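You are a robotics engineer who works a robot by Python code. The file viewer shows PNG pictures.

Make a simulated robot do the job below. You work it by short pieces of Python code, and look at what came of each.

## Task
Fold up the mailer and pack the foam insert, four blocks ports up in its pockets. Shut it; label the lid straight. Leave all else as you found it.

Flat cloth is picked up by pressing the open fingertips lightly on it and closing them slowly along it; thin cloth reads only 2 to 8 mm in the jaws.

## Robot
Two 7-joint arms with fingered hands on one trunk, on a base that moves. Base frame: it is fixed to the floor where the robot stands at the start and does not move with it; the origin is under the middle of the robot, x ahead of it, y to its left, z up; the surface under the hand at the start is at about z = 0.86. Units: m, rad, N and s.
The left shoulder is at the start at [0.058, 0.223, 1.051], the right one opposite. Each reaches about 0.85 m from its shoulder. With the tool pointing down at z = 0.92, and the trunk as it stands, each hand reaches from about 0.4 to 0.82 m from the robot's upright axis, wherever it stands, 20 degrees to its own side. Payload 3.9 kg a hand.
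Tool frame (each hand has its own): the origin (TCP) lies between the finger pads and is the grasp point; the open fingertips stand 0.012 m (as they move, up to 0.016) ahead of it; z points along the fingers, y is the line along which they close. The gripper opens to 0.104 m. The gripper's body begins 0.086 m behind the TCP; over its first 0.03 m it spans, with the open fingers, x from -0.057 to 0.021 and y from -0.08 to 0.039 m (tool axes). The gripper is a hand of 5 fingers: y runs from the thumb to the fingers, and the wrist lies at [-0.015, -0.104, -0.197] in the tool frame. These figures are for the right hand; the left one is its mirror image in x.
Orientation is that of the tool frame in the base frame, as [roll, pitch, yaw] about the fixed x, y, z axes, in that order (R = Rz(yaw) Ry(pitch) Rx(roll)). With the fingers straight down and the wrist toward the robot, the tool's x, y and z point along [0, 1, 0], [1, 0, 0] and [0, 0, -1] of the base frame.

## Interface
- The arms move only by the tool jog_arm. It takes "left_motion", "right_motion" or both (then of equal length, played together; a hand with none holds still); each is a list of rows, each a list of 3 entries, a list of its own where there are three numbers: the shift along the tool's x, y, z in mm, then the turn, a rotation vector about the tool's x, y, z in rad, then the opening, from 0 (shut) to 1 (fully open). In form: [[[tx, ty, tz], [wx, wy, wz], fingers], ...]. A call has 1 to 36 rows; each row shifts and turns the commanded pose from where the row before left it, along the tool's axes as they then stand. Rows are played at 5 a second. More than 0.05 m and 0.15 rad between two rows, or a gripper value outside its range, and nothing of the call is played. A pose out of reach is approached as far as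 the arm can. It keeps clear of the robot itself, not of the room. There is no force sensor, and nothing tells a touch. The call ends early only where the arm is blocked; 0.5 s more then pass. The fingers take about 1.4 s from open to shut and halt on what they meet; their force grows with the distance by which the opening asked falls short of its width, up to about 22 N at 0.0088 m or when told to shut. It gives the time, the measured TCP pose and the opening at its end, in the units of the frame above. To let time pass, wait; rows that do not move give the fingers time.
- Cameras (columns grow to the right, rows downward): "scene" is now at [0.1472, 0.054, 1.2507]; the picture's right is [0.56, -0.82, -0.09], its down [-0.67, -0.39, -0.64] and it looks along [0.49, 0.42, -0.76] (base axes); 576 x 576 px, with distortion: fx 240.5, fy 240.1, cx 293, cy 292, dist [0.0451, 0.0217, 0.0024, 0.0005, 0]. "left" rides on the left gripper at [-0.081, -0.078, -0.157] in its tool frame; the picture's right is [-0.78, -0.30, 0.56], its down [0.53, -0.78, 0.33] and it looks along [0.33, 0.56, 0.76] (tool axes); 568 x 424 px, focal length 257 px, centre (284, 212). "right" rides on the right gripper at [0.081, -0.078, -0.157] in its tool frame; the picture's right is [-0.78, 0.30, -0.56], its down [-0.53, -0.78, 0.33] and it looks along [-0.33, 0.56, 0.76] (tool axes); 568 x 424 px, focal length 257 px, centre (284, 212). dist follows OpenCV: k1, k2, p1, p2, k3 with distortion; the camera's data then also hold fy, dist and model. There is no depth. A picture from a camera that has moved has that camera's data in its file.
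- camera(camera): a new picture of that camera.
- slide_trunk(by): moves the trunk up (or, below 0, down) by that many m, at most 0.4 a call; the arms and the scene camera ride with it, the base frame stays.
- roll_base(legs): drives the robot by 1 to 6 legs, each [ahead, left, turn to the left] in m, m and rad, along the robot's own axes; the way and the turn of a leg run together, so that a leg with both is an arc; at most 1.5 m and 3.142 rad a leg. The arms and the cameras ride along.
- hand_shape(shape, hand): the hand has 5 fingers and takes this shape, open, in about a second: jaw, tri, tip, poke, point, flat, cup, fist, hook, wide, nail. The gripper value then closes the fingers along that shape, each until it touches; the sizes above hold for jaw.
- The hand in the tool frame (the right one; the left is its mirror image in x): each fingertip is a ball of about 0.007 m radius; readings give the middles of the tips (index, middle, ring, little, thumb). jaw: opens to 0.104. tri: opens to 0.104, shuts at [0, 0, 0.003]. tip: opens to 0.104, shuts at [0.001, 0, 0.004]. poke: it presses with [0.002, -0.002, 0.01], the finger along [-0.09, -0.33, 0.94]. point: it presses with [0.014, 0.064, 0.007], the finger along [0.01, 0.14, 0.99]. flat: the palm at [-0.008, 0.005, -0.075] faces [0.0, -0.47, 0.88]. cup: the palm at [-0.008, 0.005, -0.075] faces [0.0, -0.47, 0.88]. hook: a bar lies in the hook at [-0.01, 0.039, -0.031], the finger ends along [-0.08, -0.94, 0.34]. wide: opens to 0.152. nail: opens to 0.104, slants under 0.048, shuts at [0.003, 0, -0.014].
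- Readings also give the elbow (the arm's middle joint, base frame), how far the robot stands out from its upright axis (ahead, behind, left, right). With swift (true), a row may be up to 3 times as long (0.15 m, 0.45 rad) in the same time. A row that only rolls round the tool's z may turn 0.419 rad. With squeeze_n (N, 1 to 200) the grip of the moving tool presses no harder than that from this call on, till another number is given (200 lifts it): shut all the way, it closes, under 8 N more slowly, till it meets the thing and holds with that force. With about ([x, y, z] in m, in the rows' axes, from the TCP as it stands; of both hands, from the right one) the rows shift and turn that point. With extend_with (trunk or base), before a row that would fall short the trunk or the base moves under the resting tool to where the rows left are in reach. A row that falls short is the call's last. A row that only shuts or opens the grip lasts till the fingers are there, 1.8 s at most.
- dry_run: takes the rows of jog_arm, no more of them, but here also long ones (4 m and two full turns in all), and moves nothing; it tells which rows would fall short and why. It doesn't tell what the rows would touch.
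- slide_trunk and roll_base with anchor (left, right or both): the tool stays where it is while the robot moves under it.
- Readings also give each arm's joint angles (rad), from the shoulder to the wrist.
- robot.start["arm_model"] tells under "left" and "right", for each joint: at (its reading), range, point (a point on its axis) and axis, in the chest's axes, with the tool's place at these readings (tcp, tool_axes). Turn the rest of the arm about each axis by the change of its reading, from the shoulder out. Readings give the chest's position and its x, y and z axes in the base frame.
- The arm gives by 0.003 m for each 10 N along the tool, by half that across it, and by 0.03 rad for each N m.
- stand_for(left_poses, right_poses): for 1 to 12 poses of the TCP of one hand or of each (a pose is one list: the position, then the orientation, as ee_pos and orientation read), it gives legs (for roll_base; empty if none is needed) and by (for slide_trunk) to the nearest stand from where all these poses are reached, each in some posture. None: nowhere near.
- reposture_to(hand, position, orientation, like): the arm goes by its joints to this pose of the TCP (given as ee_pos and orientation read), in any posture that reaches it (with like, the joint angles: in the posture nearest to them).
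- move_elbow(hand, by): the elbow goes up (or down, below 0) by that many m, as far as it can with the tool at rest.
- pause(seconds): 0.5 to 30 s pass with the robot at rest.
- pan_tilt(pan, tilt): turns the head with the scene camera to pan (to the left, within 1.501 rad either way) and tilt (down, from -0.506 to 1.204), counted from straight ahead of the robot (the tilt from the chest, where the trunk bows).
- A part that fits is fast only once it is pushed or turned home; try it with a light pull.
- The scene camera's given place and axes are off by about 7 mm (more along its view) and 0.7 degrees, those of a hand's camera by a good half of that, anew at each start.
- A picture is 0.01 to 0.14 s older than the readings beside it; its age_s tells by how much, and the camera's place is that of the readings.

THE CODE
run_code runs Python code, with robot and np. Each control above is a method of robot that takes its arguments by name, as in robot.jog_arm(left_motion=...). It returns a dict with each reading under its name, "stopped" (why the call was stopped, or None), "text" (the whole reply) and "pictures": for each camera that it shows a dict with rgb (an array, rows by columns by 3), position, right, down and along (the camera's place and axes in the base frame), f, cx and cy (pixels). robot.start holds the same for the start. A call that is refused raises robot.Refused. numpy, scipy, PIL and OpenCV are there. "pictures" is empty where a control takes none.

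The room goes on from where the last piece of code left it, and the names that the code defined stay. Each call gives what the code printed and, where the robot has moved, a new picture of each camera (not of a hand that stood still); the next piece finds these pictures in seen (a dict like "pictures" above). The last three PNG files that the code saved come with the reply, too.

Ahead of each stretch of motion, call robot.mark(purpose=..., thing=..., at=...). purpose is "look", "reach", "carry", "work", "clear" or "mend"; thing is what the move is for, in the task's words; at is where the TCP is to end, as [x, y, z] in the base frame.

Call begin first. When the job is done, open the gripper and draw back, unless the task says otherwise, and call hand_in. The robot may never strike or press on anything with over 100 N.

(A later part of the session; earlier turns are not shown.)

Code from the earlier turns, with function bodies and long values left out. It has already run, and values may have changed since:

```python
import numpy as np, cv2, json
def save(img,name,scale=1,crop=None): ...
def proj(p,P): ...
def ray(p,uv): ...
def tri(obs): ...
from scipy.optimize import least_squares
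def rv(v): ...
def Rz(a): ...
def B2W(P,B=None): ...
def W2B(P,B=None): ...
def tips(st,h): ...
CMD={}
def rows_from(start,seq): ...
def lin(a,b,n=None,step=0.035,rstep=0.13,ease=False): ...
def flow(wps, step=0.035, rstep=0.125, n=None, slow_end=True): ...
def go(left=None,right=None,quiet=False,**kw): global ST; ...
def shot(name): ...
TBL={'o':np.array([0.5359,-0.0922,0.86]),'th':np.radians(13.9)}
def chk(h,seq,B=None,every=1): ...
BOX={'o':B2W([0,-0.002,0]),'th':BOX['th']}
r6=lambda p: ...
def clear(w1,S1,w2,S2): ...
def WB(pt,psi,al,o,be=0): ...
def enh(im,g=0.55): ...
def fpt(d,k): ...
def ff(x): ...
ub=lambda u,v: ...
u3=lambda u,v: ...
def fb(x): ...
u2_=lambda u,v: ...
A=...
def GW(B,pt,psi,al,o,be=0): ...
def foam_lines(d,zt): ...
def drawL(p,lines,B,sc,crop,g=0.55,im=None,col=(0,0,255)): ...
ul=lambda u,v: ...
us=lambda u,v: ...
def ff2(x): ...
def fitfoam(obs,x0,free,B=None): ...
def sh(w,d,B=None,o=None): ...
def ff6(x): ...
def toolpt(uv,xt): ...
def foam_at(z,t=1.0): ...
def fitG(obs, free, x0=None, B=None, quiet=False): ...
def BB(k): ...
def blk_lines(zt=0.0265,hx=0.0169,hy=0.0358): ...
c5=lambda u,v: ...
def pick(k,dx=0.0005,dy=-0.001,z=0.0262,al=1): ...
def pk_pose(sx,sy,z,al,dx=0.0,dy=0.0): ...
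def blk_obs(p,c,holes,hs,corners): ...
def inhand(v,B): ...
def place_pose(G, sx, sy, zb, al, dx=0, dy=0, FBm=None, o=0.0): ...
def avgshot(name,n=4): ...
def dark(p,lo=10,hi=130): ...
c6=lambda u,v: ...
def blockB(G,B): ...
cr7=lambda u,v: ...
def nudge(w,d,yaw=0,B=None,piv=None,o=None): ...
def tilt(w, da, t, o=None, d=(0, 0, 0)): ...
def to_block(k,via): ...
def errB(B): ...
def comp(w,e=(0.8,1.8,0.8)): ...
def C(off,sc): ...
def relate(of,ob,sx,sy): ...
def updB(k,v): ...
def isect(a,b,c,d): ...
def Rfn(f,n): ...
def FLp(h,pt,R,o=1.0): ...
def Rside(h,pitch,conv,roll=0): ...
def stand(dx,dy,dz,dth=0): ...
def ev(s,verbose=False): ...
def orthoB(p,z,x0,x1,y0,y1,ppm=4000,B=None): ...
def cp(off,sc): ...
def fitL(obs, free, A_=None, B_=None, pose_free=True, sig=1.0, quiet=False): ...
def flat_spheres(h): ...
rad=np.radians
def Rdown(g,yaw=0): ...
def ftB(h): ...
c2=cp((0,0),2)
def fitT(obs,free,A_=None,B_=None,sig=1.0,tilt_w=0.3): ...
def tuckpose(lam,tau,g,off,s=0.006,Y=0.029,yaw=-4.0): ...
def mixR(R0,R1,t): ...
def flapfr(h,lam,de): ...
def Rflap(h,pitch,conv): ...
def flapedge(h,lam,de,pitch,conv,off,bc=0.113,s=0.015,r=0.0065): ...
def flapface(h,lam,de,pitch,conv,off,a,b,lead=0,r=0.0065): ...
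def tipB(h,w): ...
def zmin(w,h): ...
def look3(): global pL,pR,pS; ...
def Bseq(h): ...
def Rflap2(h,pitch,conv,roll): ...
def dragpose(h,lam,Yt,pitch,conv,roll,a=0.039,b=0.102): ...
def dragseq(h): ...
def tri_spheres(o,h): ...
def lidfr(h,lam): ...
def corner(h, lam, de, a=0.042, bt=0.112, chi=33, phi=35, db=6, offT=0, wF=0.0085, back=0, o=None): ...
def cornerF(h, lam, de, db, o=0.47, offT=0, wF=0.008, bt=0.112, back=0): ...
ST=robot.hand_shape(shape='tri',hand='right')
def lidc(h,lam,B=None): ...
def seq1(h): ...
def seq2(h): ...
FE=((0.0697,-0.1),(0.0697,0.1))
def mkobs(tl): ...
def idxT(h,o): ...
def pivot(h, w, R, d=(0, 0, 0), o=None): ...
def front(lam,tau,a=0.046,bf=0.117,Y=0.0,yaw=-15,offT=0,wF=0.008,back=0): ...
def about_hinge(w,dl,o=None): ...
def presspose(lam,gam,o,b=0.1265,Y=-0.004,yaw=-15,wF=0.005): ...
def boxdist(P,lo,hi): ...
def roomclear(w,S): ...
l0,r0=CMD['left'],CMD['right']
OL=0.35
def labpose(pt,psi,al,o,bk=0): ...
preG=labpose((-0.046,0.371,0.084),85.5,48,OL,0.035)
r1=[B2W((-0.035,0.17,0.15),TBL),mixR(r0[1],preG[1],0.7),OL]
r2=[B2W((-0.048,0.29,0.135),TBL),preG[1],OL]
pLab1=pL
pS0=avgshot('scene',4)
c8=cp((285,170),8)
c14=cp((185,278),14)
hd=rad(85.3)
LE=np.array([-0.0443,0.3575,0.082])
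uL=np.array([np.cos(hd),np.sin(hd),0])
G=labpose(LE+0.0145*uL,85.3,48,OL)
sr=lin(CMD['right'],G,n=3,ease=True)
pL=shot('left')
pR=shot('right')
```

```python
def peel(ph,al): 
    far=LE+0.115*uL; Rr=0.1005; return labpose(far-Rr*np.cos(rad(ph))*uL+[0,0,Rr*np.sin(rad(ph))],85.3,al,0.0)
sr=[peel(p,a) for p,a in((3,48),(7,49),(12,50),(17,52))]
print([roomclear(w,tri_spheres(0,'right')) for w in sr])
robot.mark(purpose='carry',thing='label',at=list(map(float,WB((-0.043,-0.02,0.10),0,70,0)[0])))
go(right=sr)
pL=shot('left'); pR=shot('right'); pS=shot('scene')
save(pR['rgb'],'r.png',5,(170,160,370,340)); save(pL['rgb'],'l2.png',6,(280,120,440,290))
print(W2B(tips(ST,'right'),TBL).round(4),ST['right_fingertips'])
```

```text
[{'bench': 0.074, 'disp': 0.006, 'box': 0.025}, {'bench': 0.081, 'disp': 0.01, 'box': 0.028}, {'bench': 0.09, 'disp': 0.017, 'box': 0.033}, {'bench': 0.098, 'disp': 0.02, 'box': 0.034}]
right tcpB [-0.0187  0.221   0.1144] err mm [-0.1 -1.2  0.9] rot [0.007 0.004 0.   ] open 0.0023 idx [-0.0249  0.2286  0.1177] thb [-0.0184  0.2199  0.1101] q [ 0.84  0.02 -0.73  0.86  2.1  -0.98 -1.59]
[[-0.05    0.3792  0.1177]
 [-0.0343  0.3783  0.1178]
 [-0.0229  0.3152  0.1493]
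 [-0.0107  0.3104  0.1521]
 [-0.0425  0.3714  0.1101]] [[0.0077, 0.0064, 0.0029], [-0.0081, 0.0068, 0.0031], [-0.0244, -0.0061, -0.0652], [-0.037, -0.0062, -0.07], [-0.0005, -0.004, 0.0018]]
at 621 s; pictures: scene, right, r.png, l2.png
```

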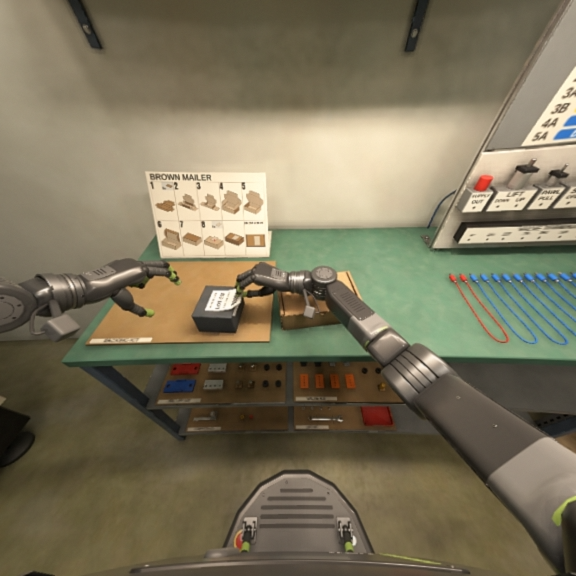

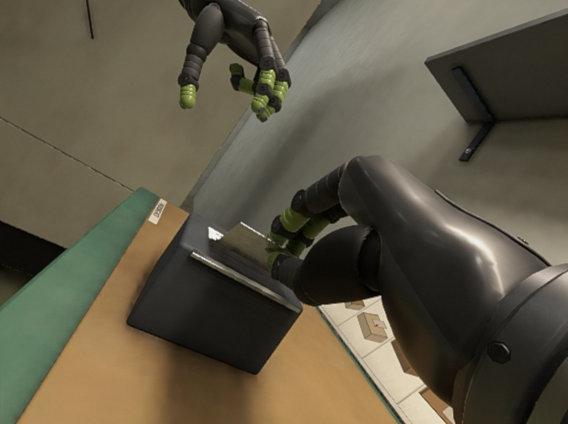

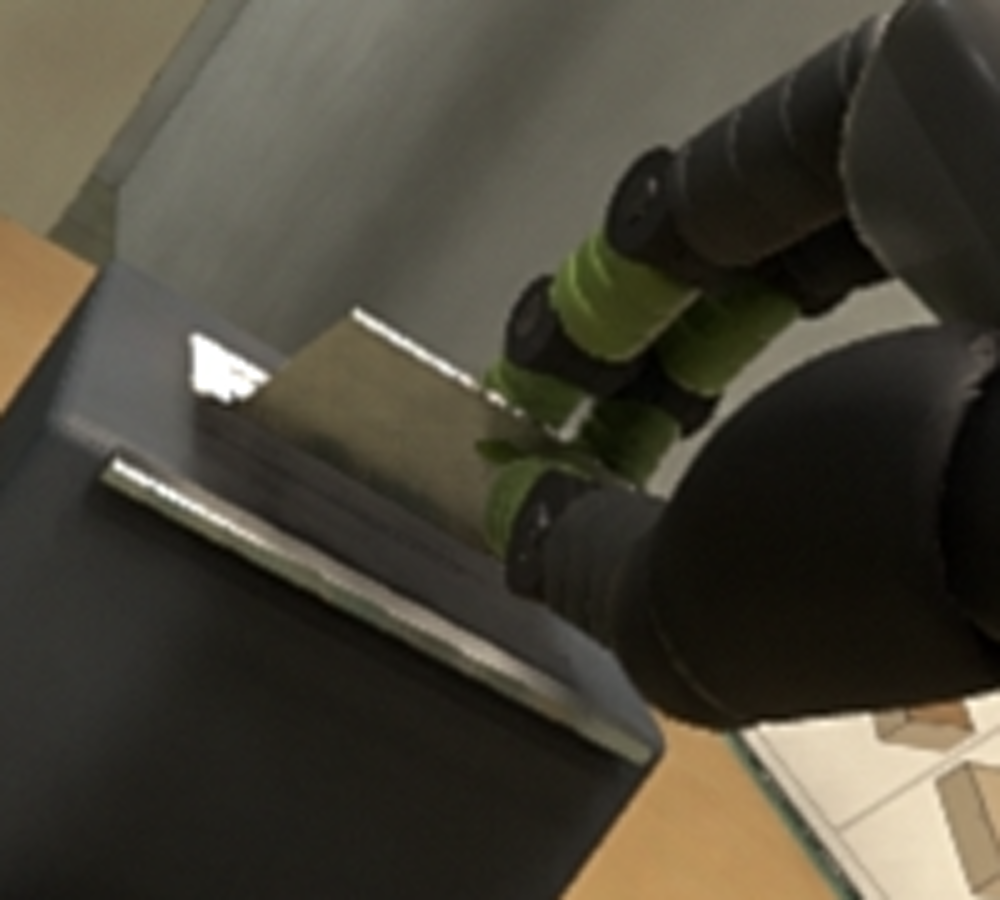

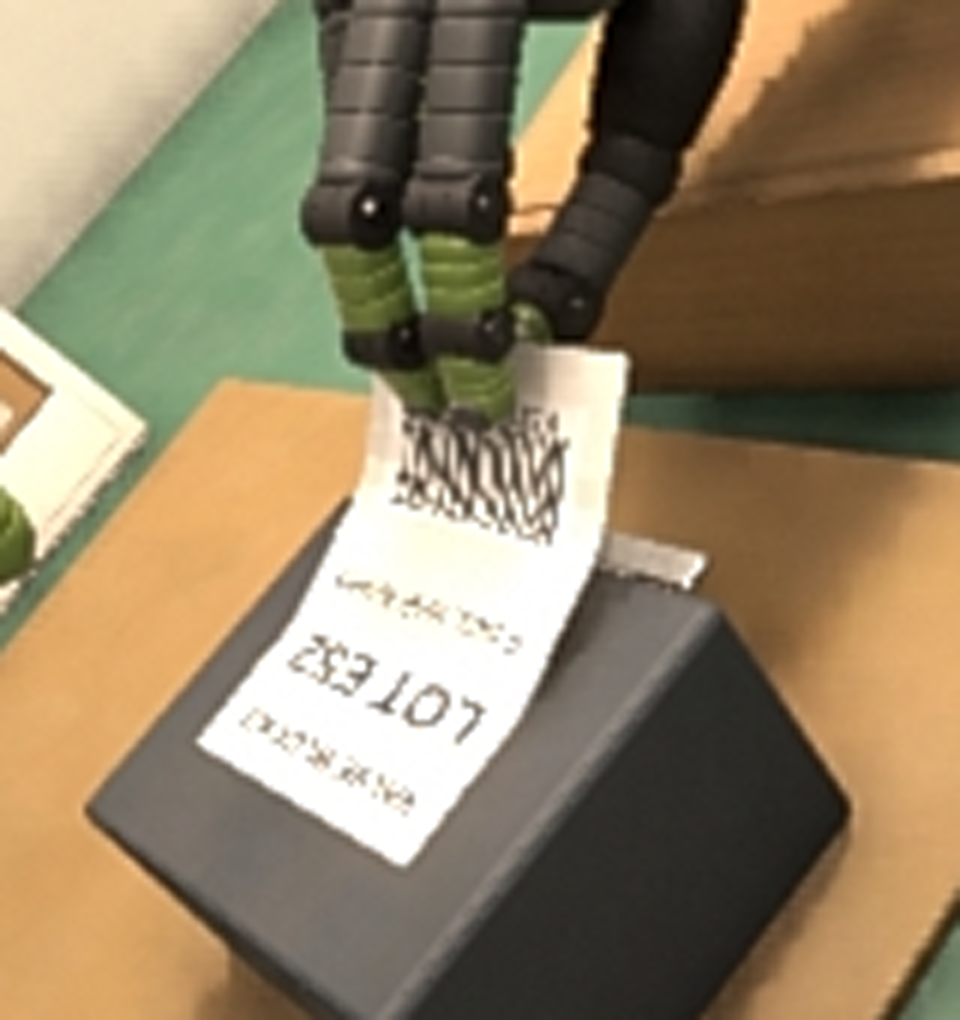

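```python
r0=CMD['right']
w1=labpose((-0.044,0.376,0.15),85.3,54,0.0); w2=labpose((-0.052,0.345,0.19),72,57,0.0); w3=labpose((-0.056,0.25,0.20),42,58,0.0)
def labB(pt,psi,al,o=0.0,be=0):
    w=WB(pt,psi,al,o,be); w[0]=w[0]-w[1][:,2]*0.003; return w
w4=labB((-0.046,-0.02,0.19),0,58)
sr=flow([r0,w1,w2,w3,w4],step=0.025,rstep=0.11); print(len(sr))
print([min(roomclear(w,tri_spheres(0,'right')).values()) for w in sr]); print([round(float(clear(w,tri_spheres(0,'right'),CMD['left'],tri_spheres(0.68,'left'))),2) for w in sr[:8]])
print(robot.dry_run(right_motion=rows_from(r0,sr))['text'][:100])
go(right=sr)
pL=shot('left'); pR=shot('right'); pS=shot('scene')
save(pR['rgb'],'r.png',2); save(pL['rgb'],'l2.png',5,(300,0,540,200)); save(pS['rgb'],'s.png',6,(250,220,400,360))
print(ftB('right'),ST['right_fingertips'])
```

```text
16
[0.034, 0.054, 0.078, 0.095, 0.104, 0.106, 0.108, 0.109, 0.11, 0.11, 0.109, 0.108, 0.106, 0.104, 0.101, 0.1]
[0.11, 0.11, 0.12, 0.13, 0.14, 0.16, 0.17, 0.19]
every row is in reach
right fingertips at the last pose, as now bent (base frame): [[0.468, 0.033, 1
right tcpB [-0.0488 -0.0216  0.1921] err mm [-0.3 -1.6  0.5] rot [0.007 0.001 0.003] open 0.0013 idx [-0.0432 -0.0122  0.1953] thb [-0.0494 -0.022   0.1878] q [ 1.02  0.74 -1.53  2.04  2.48  1.21 -1.41]
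[[-0.0432 -0.0122  0.1953]
 [-0.0425 -0.0297  0.1962]
 [-0.1064 -0.0464  0.2221]
 [-0.1113 -0.0589  0.2237]
 [-0.0494 -0.022   0.1878]] [[0.0094, 0.0056, 0.0031], [-0.0081, 0.0068, 0.0031], [-0.0245, -0.005, -0.0649], [-0.037, -0.0062, -0.07], [-0.0005, -0.004, 0.0018]]
at 625 s; pictures: scene, right, r.png, l2.png, s.png
```

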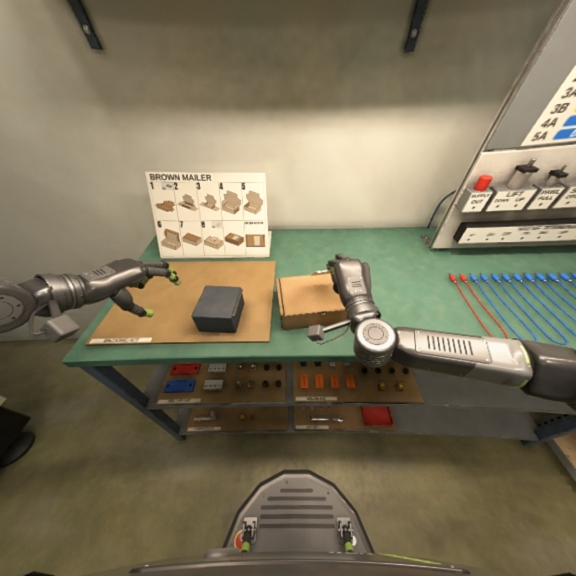

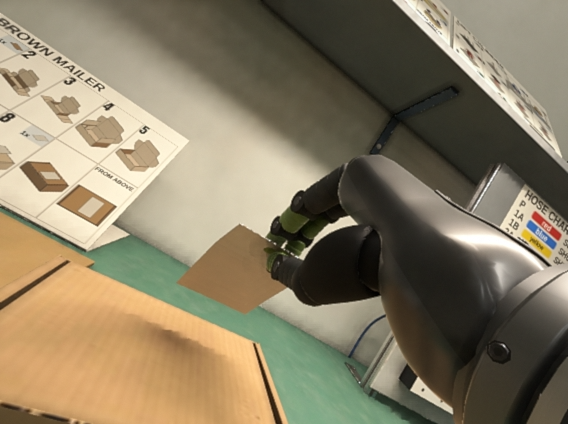

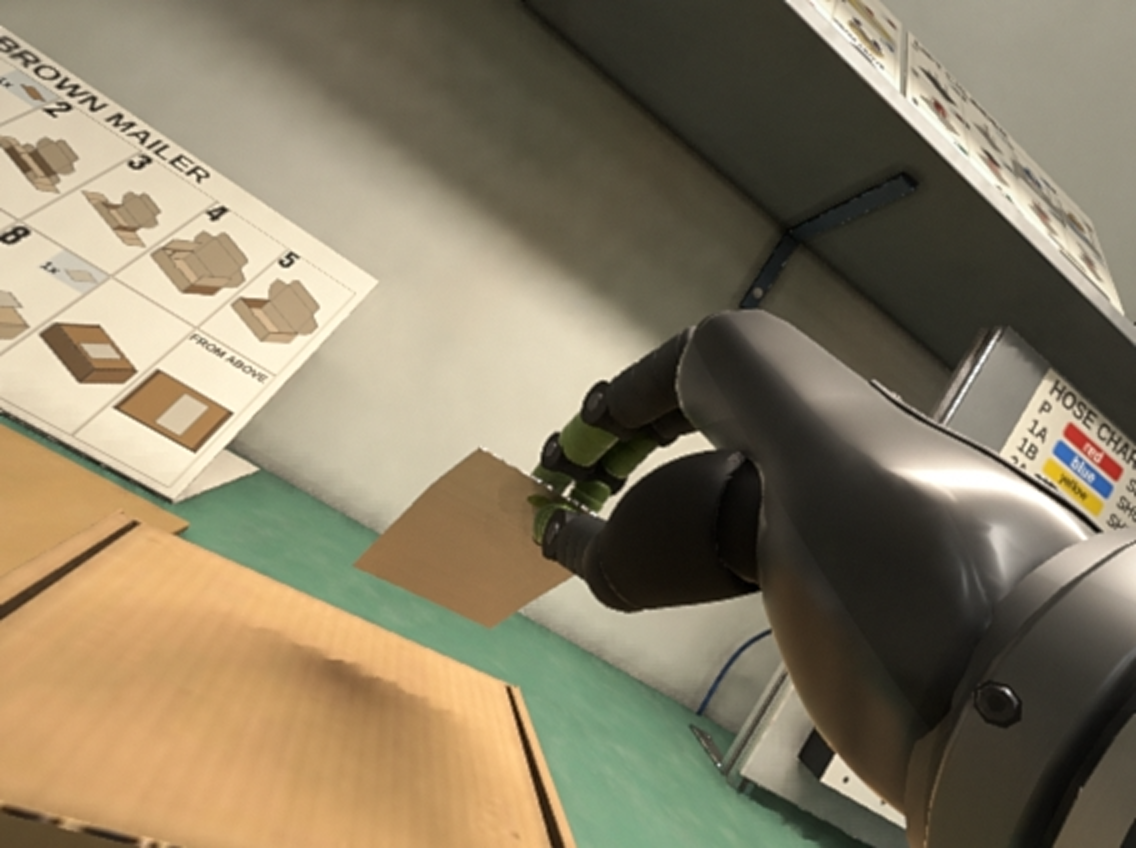

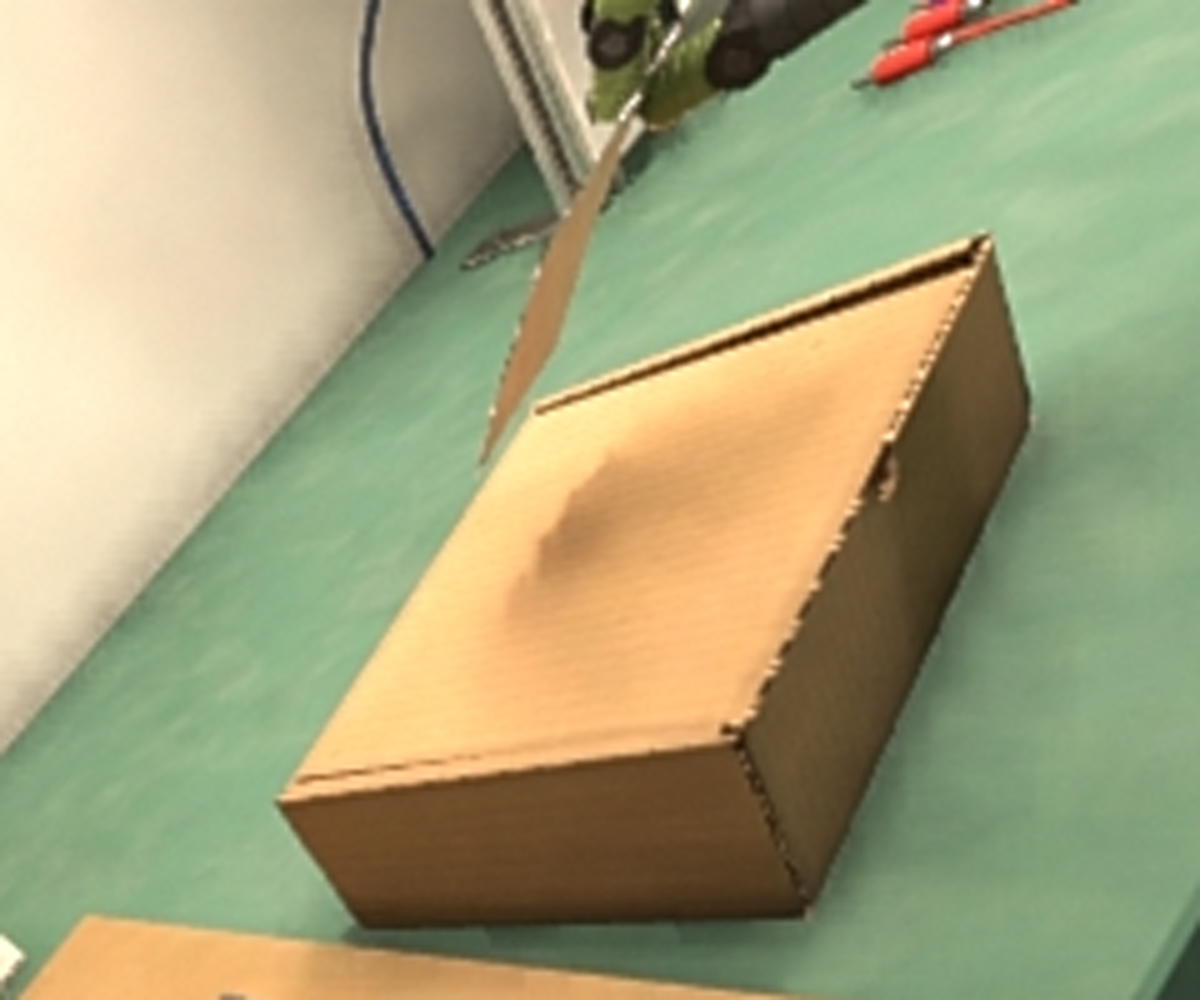

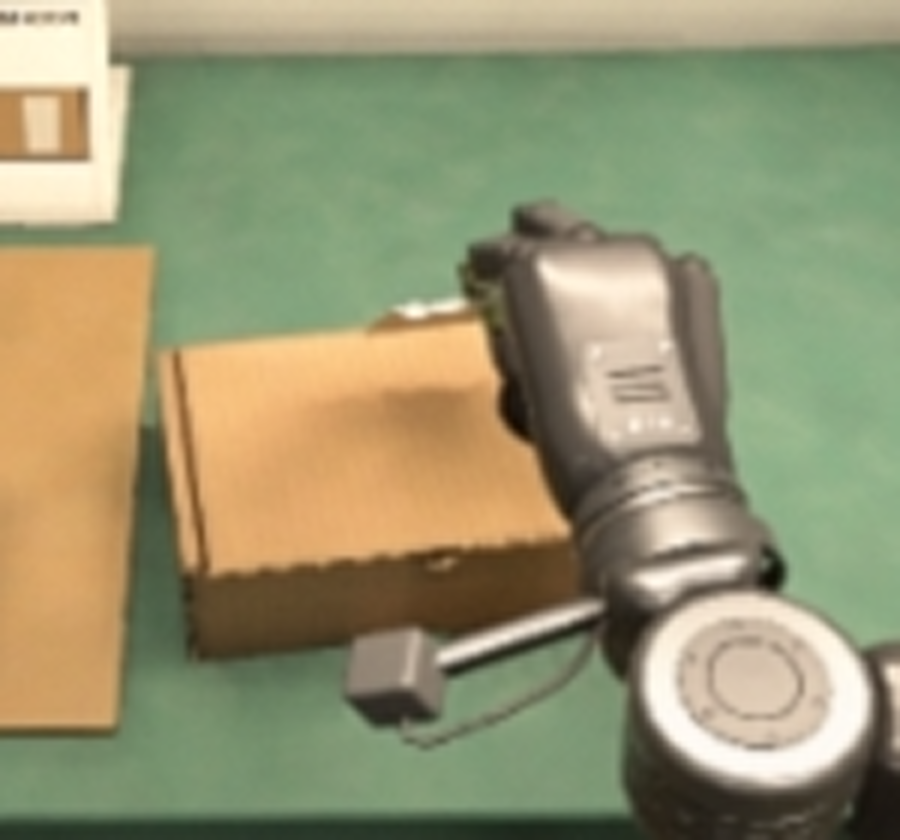

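```python
pRa=avgshot('right',5); pLa=avgshot('left',5); pSa=avgshot('scene',5)
u8=lambda p:np.clip(p['rgbf'],0,255).astype(np.uint8)
save(u8(pRa),'r.png',9,(170,210,300,325)); save(u8(pRa),'r2.png',4,(0,245,300,424)); save(u8(pLa),'l2.png',10,(380,0,470,105))
```

```text
at 625 s; pictures: r.png, r2.png, l2.png
```

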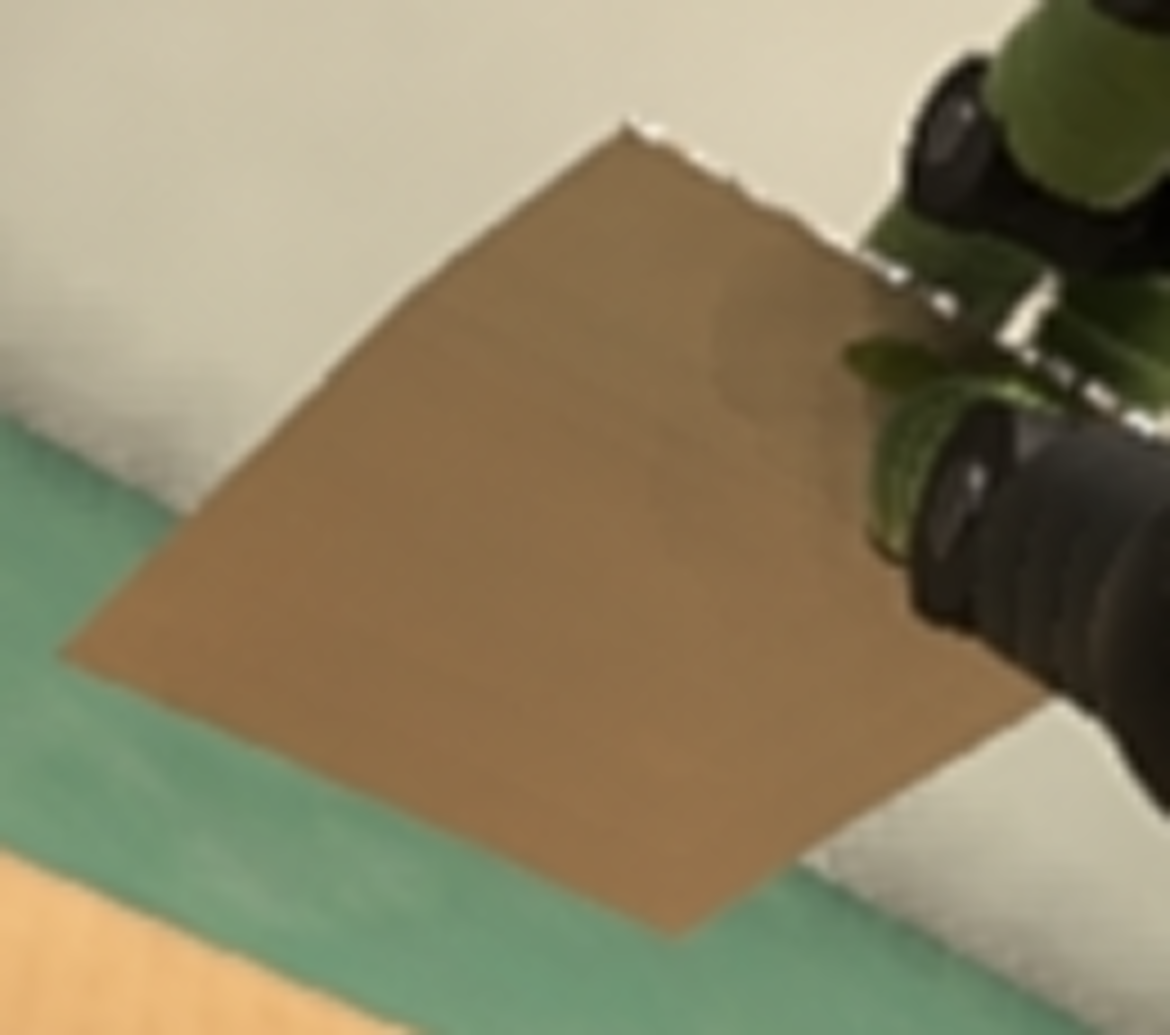

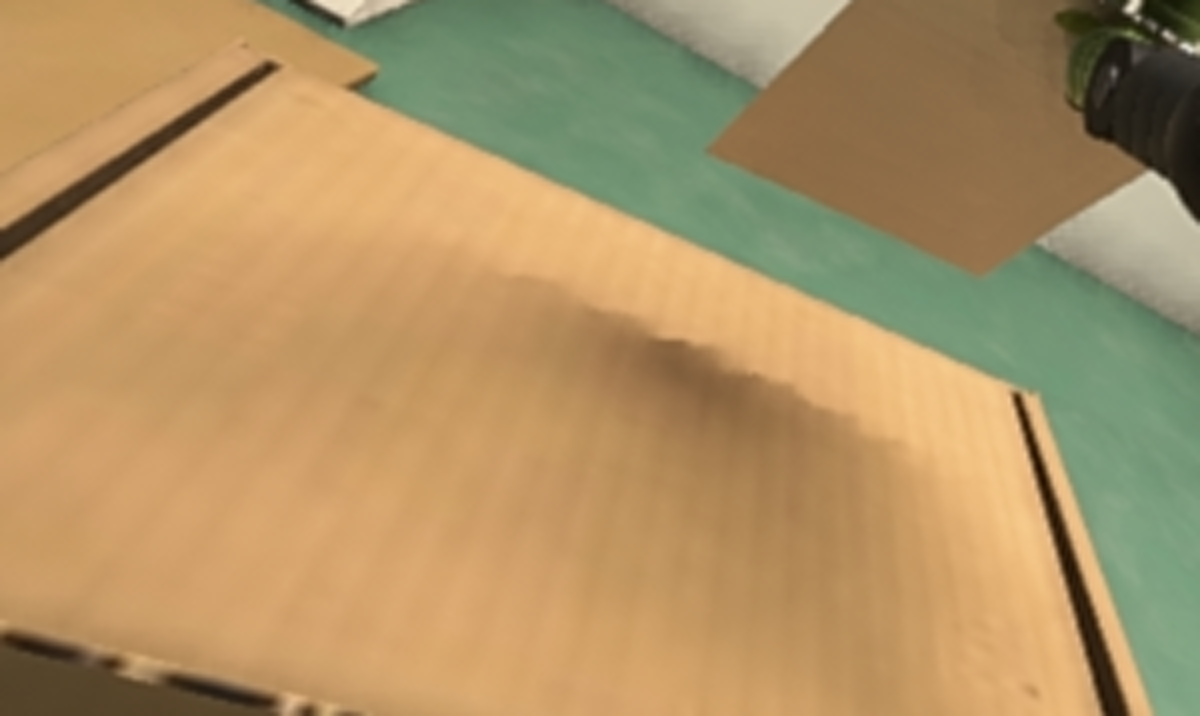

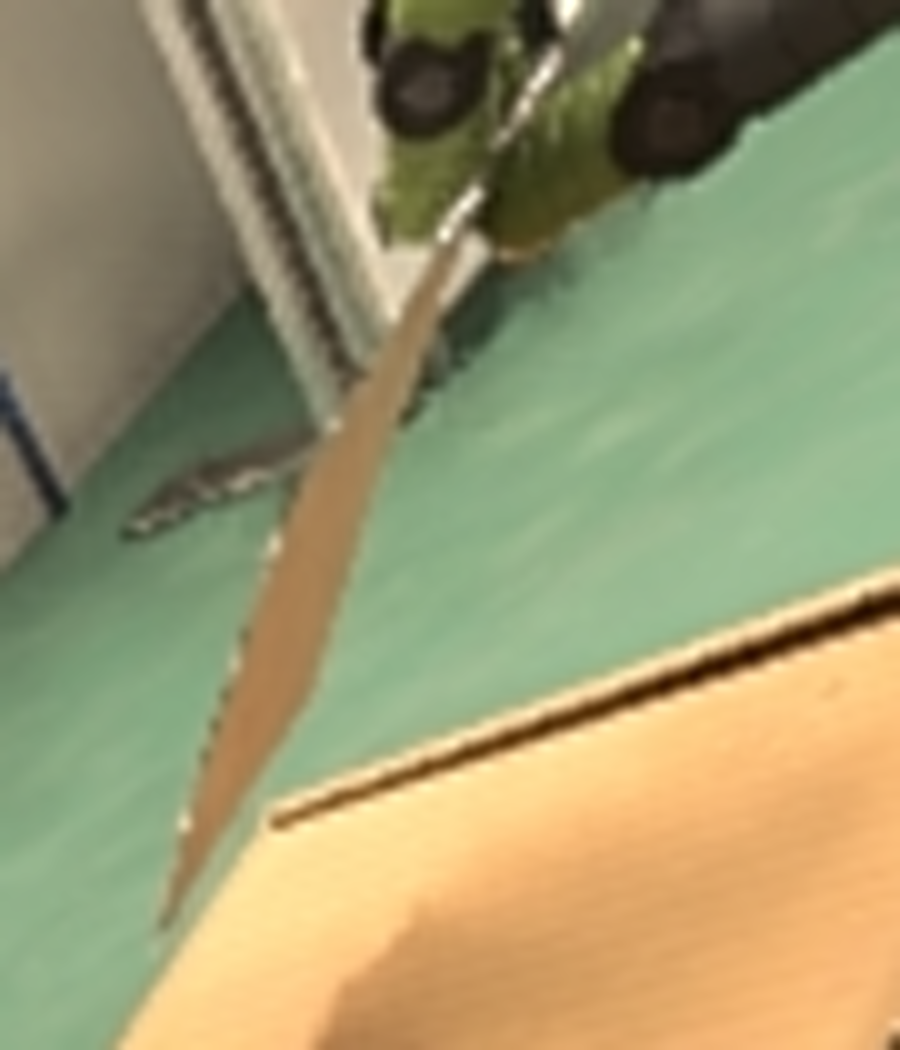

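```python
c9,c4,c10=cp((170,210),9),cp((0,245),4),cp((380,0),10); c5=cp((300,0),5); c6=cp((250,220),6)
LW,LL=0.038,0.115
def labpts(x):
    # near-end middle (mm), yaw, pitch, roll, two bends; returns 4x2 points [near..far][left,right] in BOX
    R=Rz(rad(x[3]))@rv([rad(x[5]),0,0]); c=np.array(x[:3])/1000; out=[]; a=x[4]
    for i in range(4):
        out.append([c+R@[0,LW,0],c-R@[0,LW,0]])
        c=c+R@np.array([np.cos(rad(a)),0,-np.sin(rad(a))])*LL/3; a+=x[6+i] if i<2 else 0
    return np.array(out)
def fitlab(obs,x0,pri=None):
    def f(x):
        P=labpts(x); out=[]
        for p,k,uv,wt in obs:
            if isinstance(k[0],tuple):
                W=B2W([P[k[0]],P[k[1]]]); nn=np.cross(W[0]-p['position'],W[1]-p['position']); nn/=np.linalg.norm(nn); out.append(wt*250*nn@ray(p,uv)[0])
            else: out+=list(wt*(proj(p,B2W(P[k]))[0]-uv))
        return np.r_[out,0.01*(x-x0),[] if pri is None else pri(x)]
    r=least_squares(f,x0); print('near',r.x[:3].round(1),'yaw,pitch,roll',r.x[3:6].round(1),'bends',r.x[6:].round(1),'\nres',r.fun[:-8].round(1)); J=r.jac; print('sd',np.sqrt(np.diag(np.linalg.inv(J.T@J))).round(1)*0.4); return r.x
obsL=[(pRa,(0,0),c9(628,122),1),(pRa,(1,0),c9(420,287),0.5),(pRa,((0,0),(1,0)),c9(520,207),1),(pRa,((1,0),(2,0)),c9(330,380),1),(pRa,((2,0),(3,0)),c9(150,556),1),(pRa,(3,0),c9(54,657),1),(pRa,(3,1),c9(679,942),1),(pRa,((2,1),(3,1)),c9(800,862),1),(pRa,((1,1),(2,1)),c9(1040,703),1),(pRa,((0,0),(0,1)),c9(1140,428),1),(pRa,((0,0),(0,1)),c9(890,268),1),
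      (pLa,(3,0),c10(160,940),0.5),(pLa,(3,1),c10(314,692),0.5),(pLa,((0,0),(1,0)),c10(460,215),0.3),(pSa,(3,0),c6(364,332),0.5)]
xL=fitlab(obsL,np.array([-57,-20,200,0,33,0,8,3.]))
print(labpts(xL).round(4))
# box in the same pictures
A.update(LID=91)
obsB=[(pRa,'LID',(0,0.107),c4(282,66)),(pRa,'LID',(0,-0.107),c4(1012,390)),(pRa,'LID',((0,0.107),(0.15,0.107)),c4(20,250)),(pRa,'LID',((0,-0.107),(0.15,-0.107)),c4(1100,700)),(pRa,'F',FE,c4(60,648)),(pRa,'F',FE,c4(270,706)),(pRa,'LID',((0,-0.1),(0,0.1)),c4(640,220))]
A1,B1=fitL(obsB,[],sig=0.2)
obsB2=[(pLa,'LID',(0,-0.107),c5(540,414)),(pLa,'F',(0.0697,0.115),c5(984,238)),(pLa,'F',(0.0697,-0.115),c5(738,735)),(pLa,'F',(0,-0.115),c5(806,912)),(pLa,'F',(0,0.115),c5(1030,415)),(pLa,'LID',(0,0.107),c5(298,784)),(pLa,'B',(0,0.115),c5(362,922))]
A2,B2=fitL(obsB2,[],sig=0.2)
```

```text
near [-58.2 -17.2 196.3] yaw,pitch,roll [ 1.6 35.6 -0.9] bends [12.5  4.8] 
res [ 0.4 -0.1 -0.  -0.4 -0.1 -0.7  0.   0.2  0.2  0.6 -0.3 -0.2  0.7  0.4 -0.6 -0.1  2.1  0.2  0.9  0.6 -0.2  0.9]
sd [1.   0.28 0.2  0.28 0.84 0.24 2.52 3.64]
[[[-0.0593  0.0208  0.1957]
  [-0.0571 -0.0551  0.1969]]

 [[-0.0281  0.0213  0.1733]
  [-0.026  -0.0546  0.1746]]

 [[-0.0025  0.0216  0.1448]
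  [-0.0004 -0.0543  0.146 ]]

 [[ 0.0206  0.0218  0.1142]
  [ 0.0228 -0.0542  0.1155]]]
{} dX,dY,dyaw,dz [-2.9  2.9 -0.1 -1.7] shifts [ 0. -0.] 
res [ 1.6 -0.7 -0.7 -1.1 -0.5 -0.2 -1.2 -0.6  0.1]
{} dX,dY,dyaw,dz [-0.8  1.1 -0.4  0.4] shifts [-0.  0.] 
res [-2.1  1.   2.  -0.1  0.  -0.6 -0.5 -0.5 -0.   2.1 -1.  -1.3  1.3 -0.2]
at 625 s; pictures: none, as the robot has not moved
```

```python
from scipy.optimize import minimize
def chain(phi,h=None):
    l=LL/3; k=0.104
    def E(b): 
        t2,t3=rad(phi+b[0]),rad(phi+b[0]+b[1]); return 0.5*k*rad(1)*(b[0]**2+b[1]**2)-(1.5*np.sin(t2)+0.5*np.sin(t3))
    cons=[]
    if h is not None:
        cons=[{'type':'ineq','fun':lambda b:(h-0.0245*np.sin(rad(phi))-l*np.sin(rad(phi+b[0]))-l*np.sin(rad(phi+b[0]+b[1])))*100},{'type':'ineq','fun':lambda b:(h-0.0245*np.sin(rad(phi))-l*np.sin(rad(phi+b[0])))*100}]
    b=minimize(E,[0,0],constraints=cons,method='SLSQP',options={'ftol':1e-10}).x; t=rad([phi,phi+b[0],phi+b[0]+b[1]]); L_=np.array([0.0245,l,l])
    return L_@np.cos(t),L_@np.sin(t),np.degrees(t).round(0)
r0=CMD['right']; Pn=labpts(xL)[0].mean(0)+0.0138*(labpts(xL)[1].mean(0)-labpts(xL)[0].mean(0))/(LL/3); print(Pn)
Rlab0=Rz(rad(xL[3]))@rv([rad(xL[5]),0,0])@rv([0,rad(xL[4]),0])
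def holdpose(P,phi,yaw=-0.1,o=0.0):
    Q=Rz(rad(yaw))@rv([0,rad(phi),0])@Rlab0.T; Rb=Rz(BOX['th']); Qw=Rb@Q@Rb.T
    return [B2W(P)+Qw@(r0[0]-B2W(Pn)),Qw@r0[1],o]
XF,YC,ZL=0.0546,-0.0171,0.0712
for phi,h in((29,None),(29,0.058),(30,0.048),(31,0.038),(33,0.028),(35,0.0195)): print(phi,h,chain(phi,h))
dx,dz,_=chain(29); preP=holdpose((XF-dx,YC,ZL+dz+0.005),29); endP=holdpose((XF-chain(35,0.0195)[0],YC,ZL+0.0195),35)
print(W2B(preP[0]),W2B(endP[0]),roomclear(endP,tri_spheres(0,'right')))
hovL=WB((0.012,0.075,0.15),-50,0,0.5); l0=CMD['left']
sl=flow([l0,[B2W((-0.04,0.23,0.19)),mixR(l0[1],hovL[1],0.5),0.6],hovL],step=0.04); sr=flow([r0,preP],n=len(sl))
print(len(sl),[round(float(clear(a,tri_spheres(0.6,'left'),b,tri_spheres(0,'right'))),3) for a,b in zip(sl,sr)])
print(robot.dry_run(left_motion=rows_from(l0,sl+[sl[-1]]),right_motion=rows_from(r0,sr+[endP]))['text'][:100]); chk('right',[preP,endP]); chk('left',[hovL])
```

```text
[-0.047  -0.017   0.1882]
29 None (np.float64(0.07603487289031209), np.float64(0.06564525814062964), array([29., 43., 46.]))
29 0.058 (np.float64(0.08266965091143973), np.float64(0.05799999999997978), array([29., 37., 37.]))
30 0.048 (np.float64(0.08897859574220399), np.float64(0.0479999999997717), array([30., 30., 26.]))
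31 0.038 (np.float64(0.09312889327594577), np.float64(0.03799999999998899), array([31., 24., 15.]))
33 0.028 (np.float64(0.09532469190229917), np.float64(0.027999999999999466), array([33., 17.,  5.]))
35 0.0195 (np.float64(0.09634686661995404), np.float64(0.0195), array([35.,  8., -0.]))
[-0.0235 -0.0201  0.1449] [-0.0434 -0.0201  0.094 ] {'bench': 0.075, 'disp': 0.209, 'box': 0.002}
10 [0.28, 0.255, 0.235, 0.207, 0.173, 0.141, 0.11, 0.083, 0.064, 0.054]
every row is in reach
left fingertips at the last pose, as now bent (base frame): [[0.519, 0.108, 1.
0 [ 0.54  0.54 -1.06  1.79  2.06  0.91 -1.42] e0.0000 el [-0.41 -0.15  0.14] wr [-0.24  0.1   0.13]
1 [ 0.31  0.45 -0.84  1.78  2.03  0.74 -1.56] e0.0000 el [-0.47 -0.13  0.1 ] wr [-0.26  0.09  0.11]
0 [ 1.33  0.34 -1.29  1.3   1.18 -1.06  0.19] e0.0000 el [-0.26  0.54  0.32] wr [-0.06  0.31  0.35]
at 625 s; pictures: scene
```

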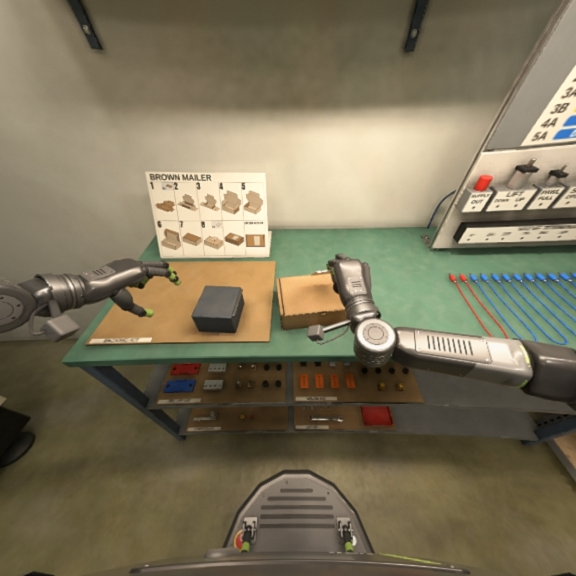

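```python
robot.mark(purpose='carry',thing='label',at=list(map(float,endP[0])))
go(left=sl,right=sr)
pRa=avgshot('right',5); pLa=avgshot('left',5); pSa=avgshot('scene',3)
def drawlab(p,P,sc,crop):
    x0,y0,x1,y1=crop; im=cv2.resize(u8(p)[y0:y1,x0:x1],None,fx=sc,fy=sc,interpolation=cv2.INTER_CUBIC)
    for q in P.reshape(-1,3):
        uv=(proj(p,B2W(q))[0]-[x0,y0]+0.5)*sc-0.5; cv2.circle(im,tuple(np.round(uv).astype(int)),3,(0,0,255),-1)
    return im
xP=np.array([(XF-dx-0.0138*np.cos(rad(29)))*1000,YC*1000,(ZL+dz+0.005+0.0138*np.sin(rad(29)))*1000,-0.1,29,0,14,4])
save(drawlab(pRa,labpts(xP),4,(20,190,340,424)),'r.png'); save(drawlab(pLa,labpts(xP),4,(220,100,520,400)),'l.png')
```

```text
left tcpB [0.0115 0.0765 0.1498] err mm [-0.5  1.5 -0.2] rot [0.004 0.002 0.004] open 0.0519 idx [0.0268 0.0464 0.1455] thb [-0.0115  0.1025  0.147 ] q [ 1.24  0.32 -1.14  1.31  1.08 -1.15  0.16]
right tcpB [-0.0225 -0.02    0.1451] err mm [0.9 0.1 0.2] rot [ 0.004  0.002 -0.002] open 0.0013 idx [-0.017  -0.0108  0.149 ] thb [-0.0226 -0.0204  0.1407] q [ 0.92  0.63 -1.56  1.79  2.21  1.21 -1.21]
at 628 s; pictures: scene, right, left, r.png, l.png
```

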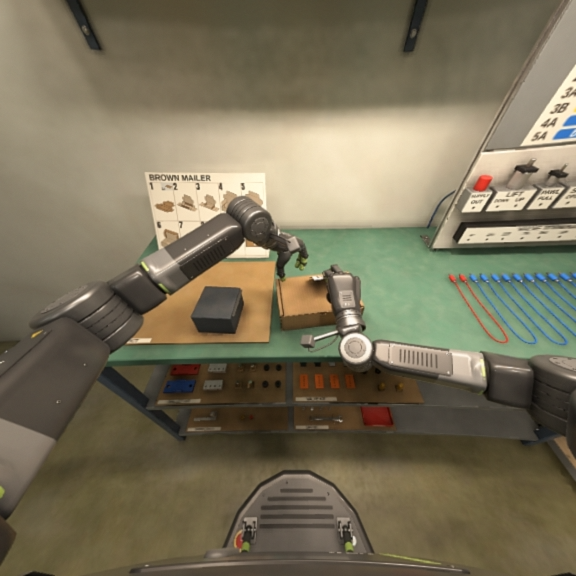

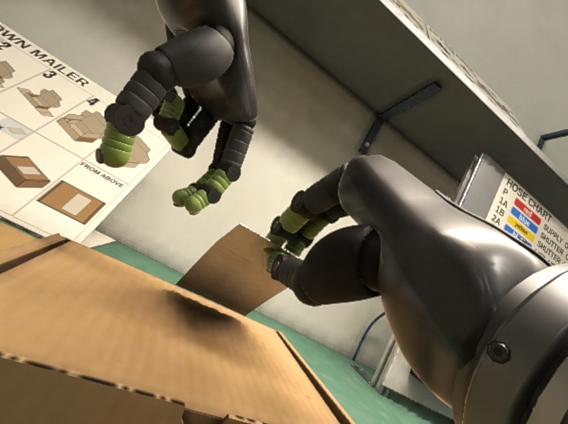

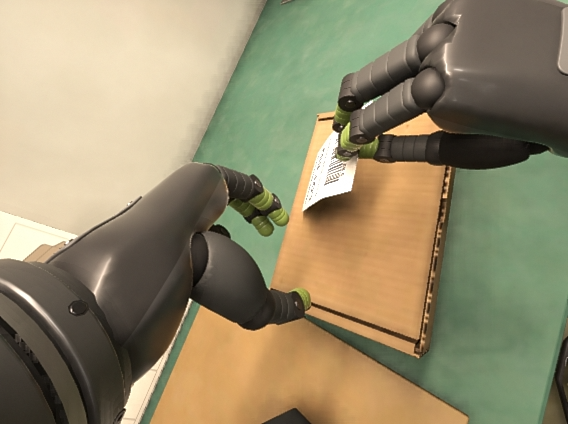

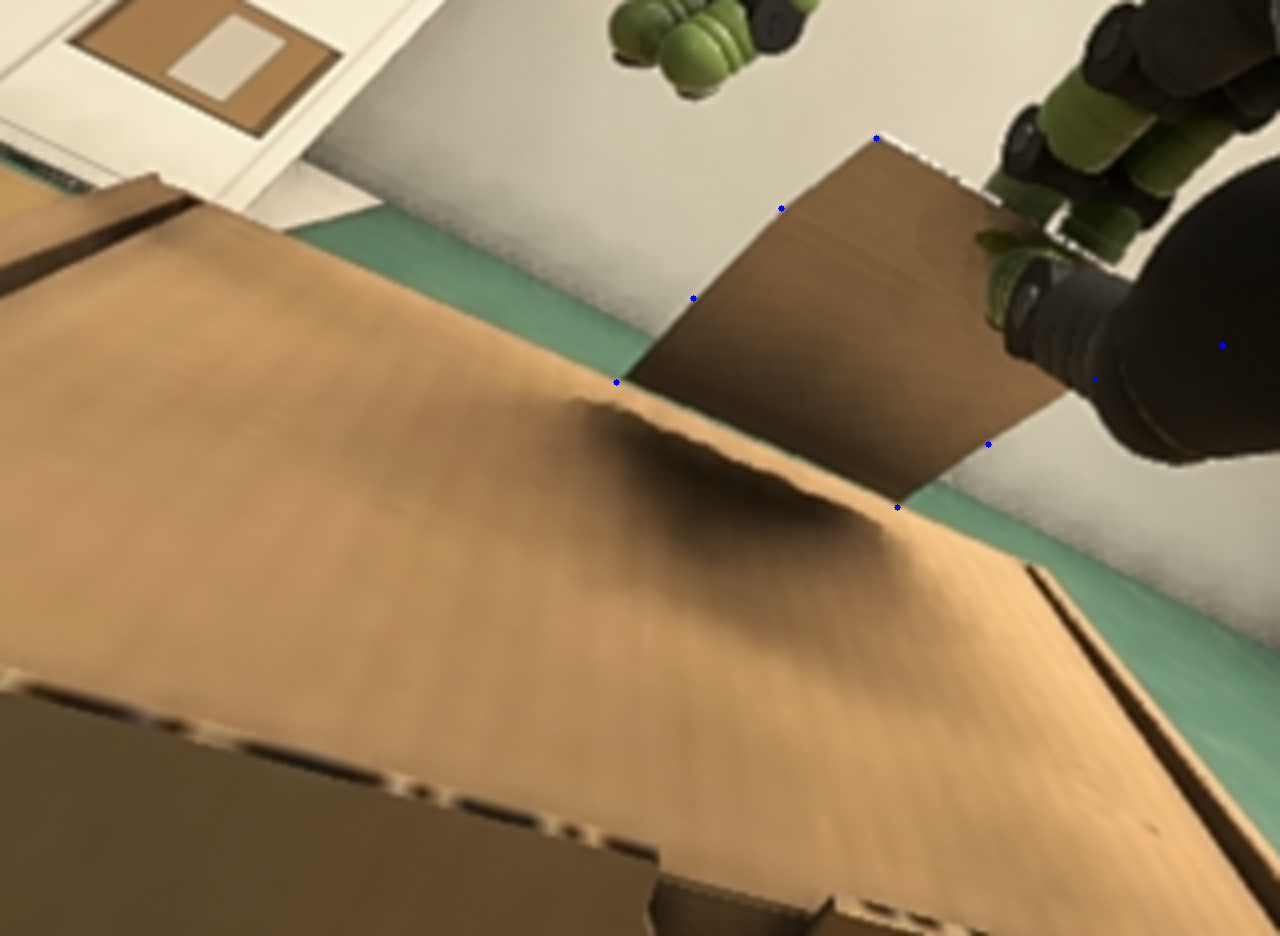

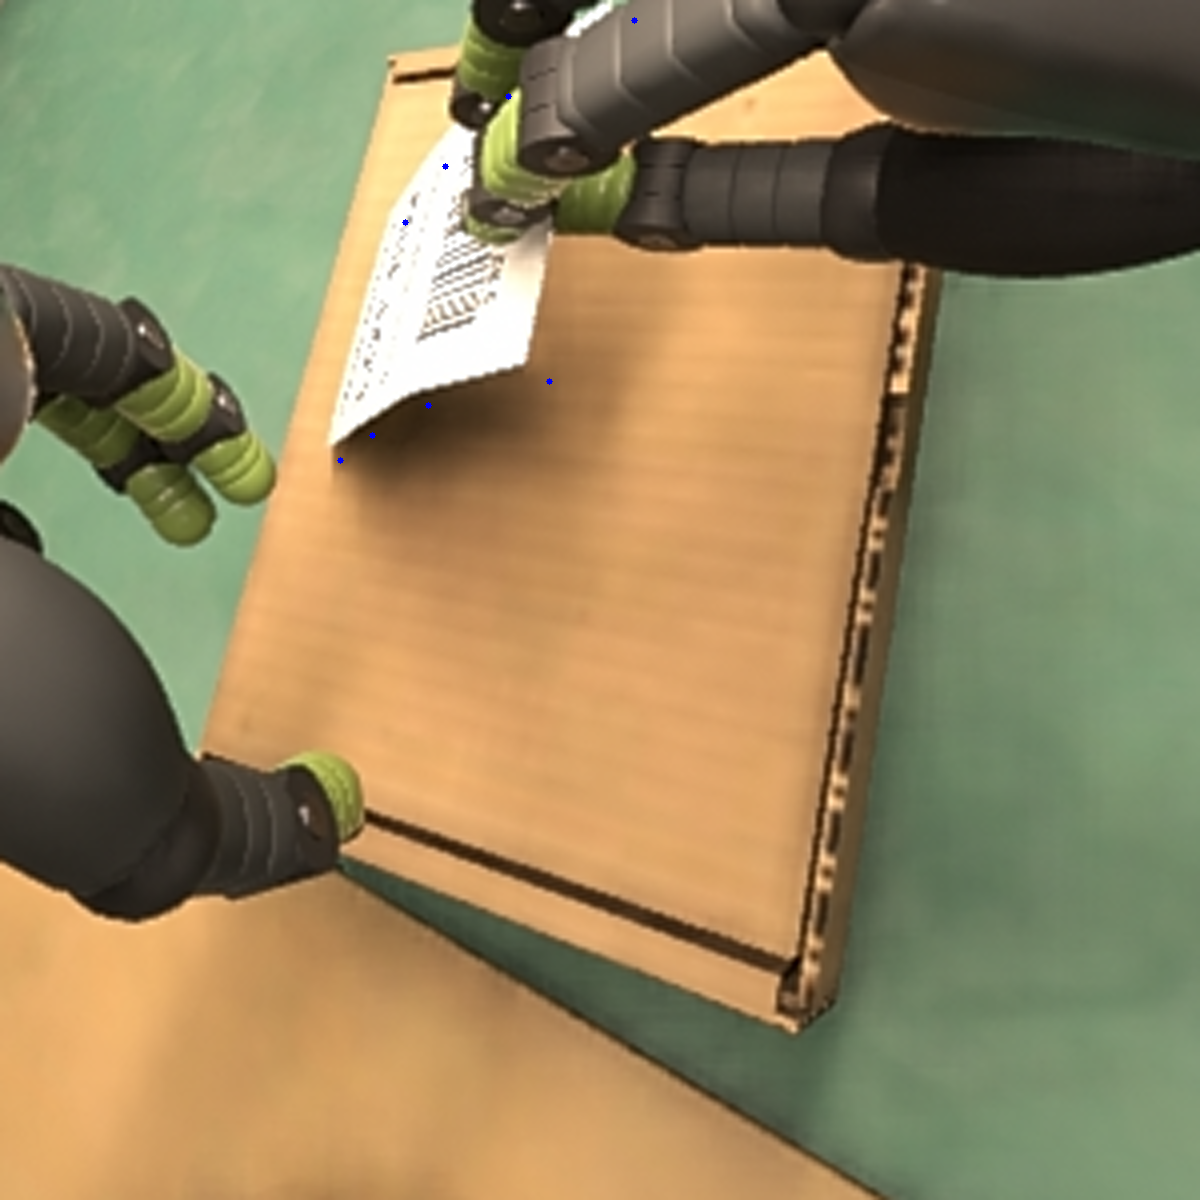

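```python
cR,cL=cp((20,190),4),cp((220,100),4)
def adjcam(p,obs,st=3.0,sr_=0.5):
    # small change of the camera's pose so that the box model fits its picture
    def mk(x):
        q=dict(p); Q=rv(rad(x[3:])); q['position']=p['position']+x[:3]/1000
        for k in('right','down','along'): q[k]=Q@np.array(p[k])
        return q
    def f(x):
        q=mk(x); out=[]
        for P,uv in obs:
            P=np.array(P,float)
            if P.ndim==1: out+=list(proj(q,B2W(P))[0]-uv)
            else:
                W=B2W(P); nn=np.cross(W[0]-q['position'],W[1]-q['position']); nn/=np.linalg.norm(nn); out.append(250*nn@ray(q,uv)[0])
        return np.r_[np.array(out)/0.6,x[:3]/st,x[3:]/sr_]
    r=least_squares(f,np.zeros(6)); print('cam',r.x.round(1),'res',(r.fun[:-6]*0.6).round(1)); return mk(r.x)
# lid top face: back edge, side edges; front wall's top edge
LB_=((0.0775,-0.1,0.073),(0.0775,0.1,0.073)); LLs=((0.0775,0.1082,0.073),(-0.074,0.1082,0.0705)); LRs=((0.0775,-0.1082,0.073),(-0.074,-0.1082,0.0705)); FW=((-0.0794,-0.1,0.0718),(-0.0794,0.1,0.0718))
qR=adjcam(pRa,[(LB_,cR(240,217)),(LB_,cR(600,375)),(LB_,cR(1000,554)),(LLs,cR(190,207)),(LLs,cR(20,291)),(LRs,cR(1034,577)),(LRs,cR(1270,915)),(FW,cR(60,697)),(FW,cR(620,851)),(FW,cR(900,915)),((-0.0794,0.0105,0.0718),cR(655,860)),((-0.0794,-0.0105,0.0718),cR(836,903))])
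qL=adjcam(pLa,[(LB_,cL(380,112)),(LB_,cL(300,400)),(LB_,cL(215,705)),(LLs,cL(380,815)),(LLs,cL(780,962)),(LRs,cL(400,84)),(LRs,cL(450,77)),(FW,cL(812,950)),(FW,cL(868,600)),(FW,cL(906,300)),((-0.0794,0.115,0.0718),cL(805,1010))])
obsL=[(qR,(0,0),cR(879,136),1),(qR,((0,0),(1,0)),cR(830,172),1),(qR,((1,0),(2,0)),cR(740,256),1),(qR,((2,0),(3,0)),cR(660,337),1),(qR,(3,0),cR(620,381),1),(qR,(3,1),cR(899,504),1),(qR,((1,1),(2,1)),cR(1060,399),1),(qR,((0,0),(0,1)),cR(1100,257),1),
      (qL,(3,0),cL(331,448),1),(qL,(3,1),cL(390,212),1),(qL,(0,0),cL(526,364),1),(qL,((0,0),(0,1)),cL(549,240),1),(qL,((0,0),(1,0)),cL(450,386),1),(qL,((2,1),(3,1)),cL(420,166),1)]
x2=fitlab(obsL,xP); print(labpts(x2).round(4))
```

```text
cam [ 0.2 -1.5  2.2  0.2 -0.2  0. ] res [-0.2 -0.  -0.4  0.7 -0.8 -0.9  1.1  0.2 -0.4  1.1  1.6 -0.2 -1.7  0.2]
cam [-1.  -4.1  0.9  0.6 -0.2  0.1] res [-0.5 -0.7 -0.8  0.1  0.4 -0.6 -0.8  0.3  0.   1.5 -0.1 -0.4]
near [-30.3 -20.1 153.1] yaw,pitch,roll [ 0.5 31.4 -0.6] bends [10.6  5.4] 
res [ 1.1 -0.4  0.8  0.1  0.5  0.4  0.3  0.5 -0.5 -0.6 -0.8 -0.3  1.   0.3  0.3 -0.9  1.  -0.4  0.2  0.1]
sd [0.24 0.16 0.2  0.2  0.92 0.2  2.16 2.2 ]
[[[-0.0306  0.0179  0.1528]
  [-0.03   -0.0581  0.1535]]

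 [[ 0.0021  0.018   0.1328]
  [ 0.0027 -0.058   0.1335]]

 [[ 0.0306  0.018   0.1071]
  [ 0.0312 -0.058   0.1079]]

 [[ 0.0565  0.0179  0.0789]
  [ 0.0572 -0.0581  0.0797]]]
at 628 s; pictures: none, as the robot has not moved
```

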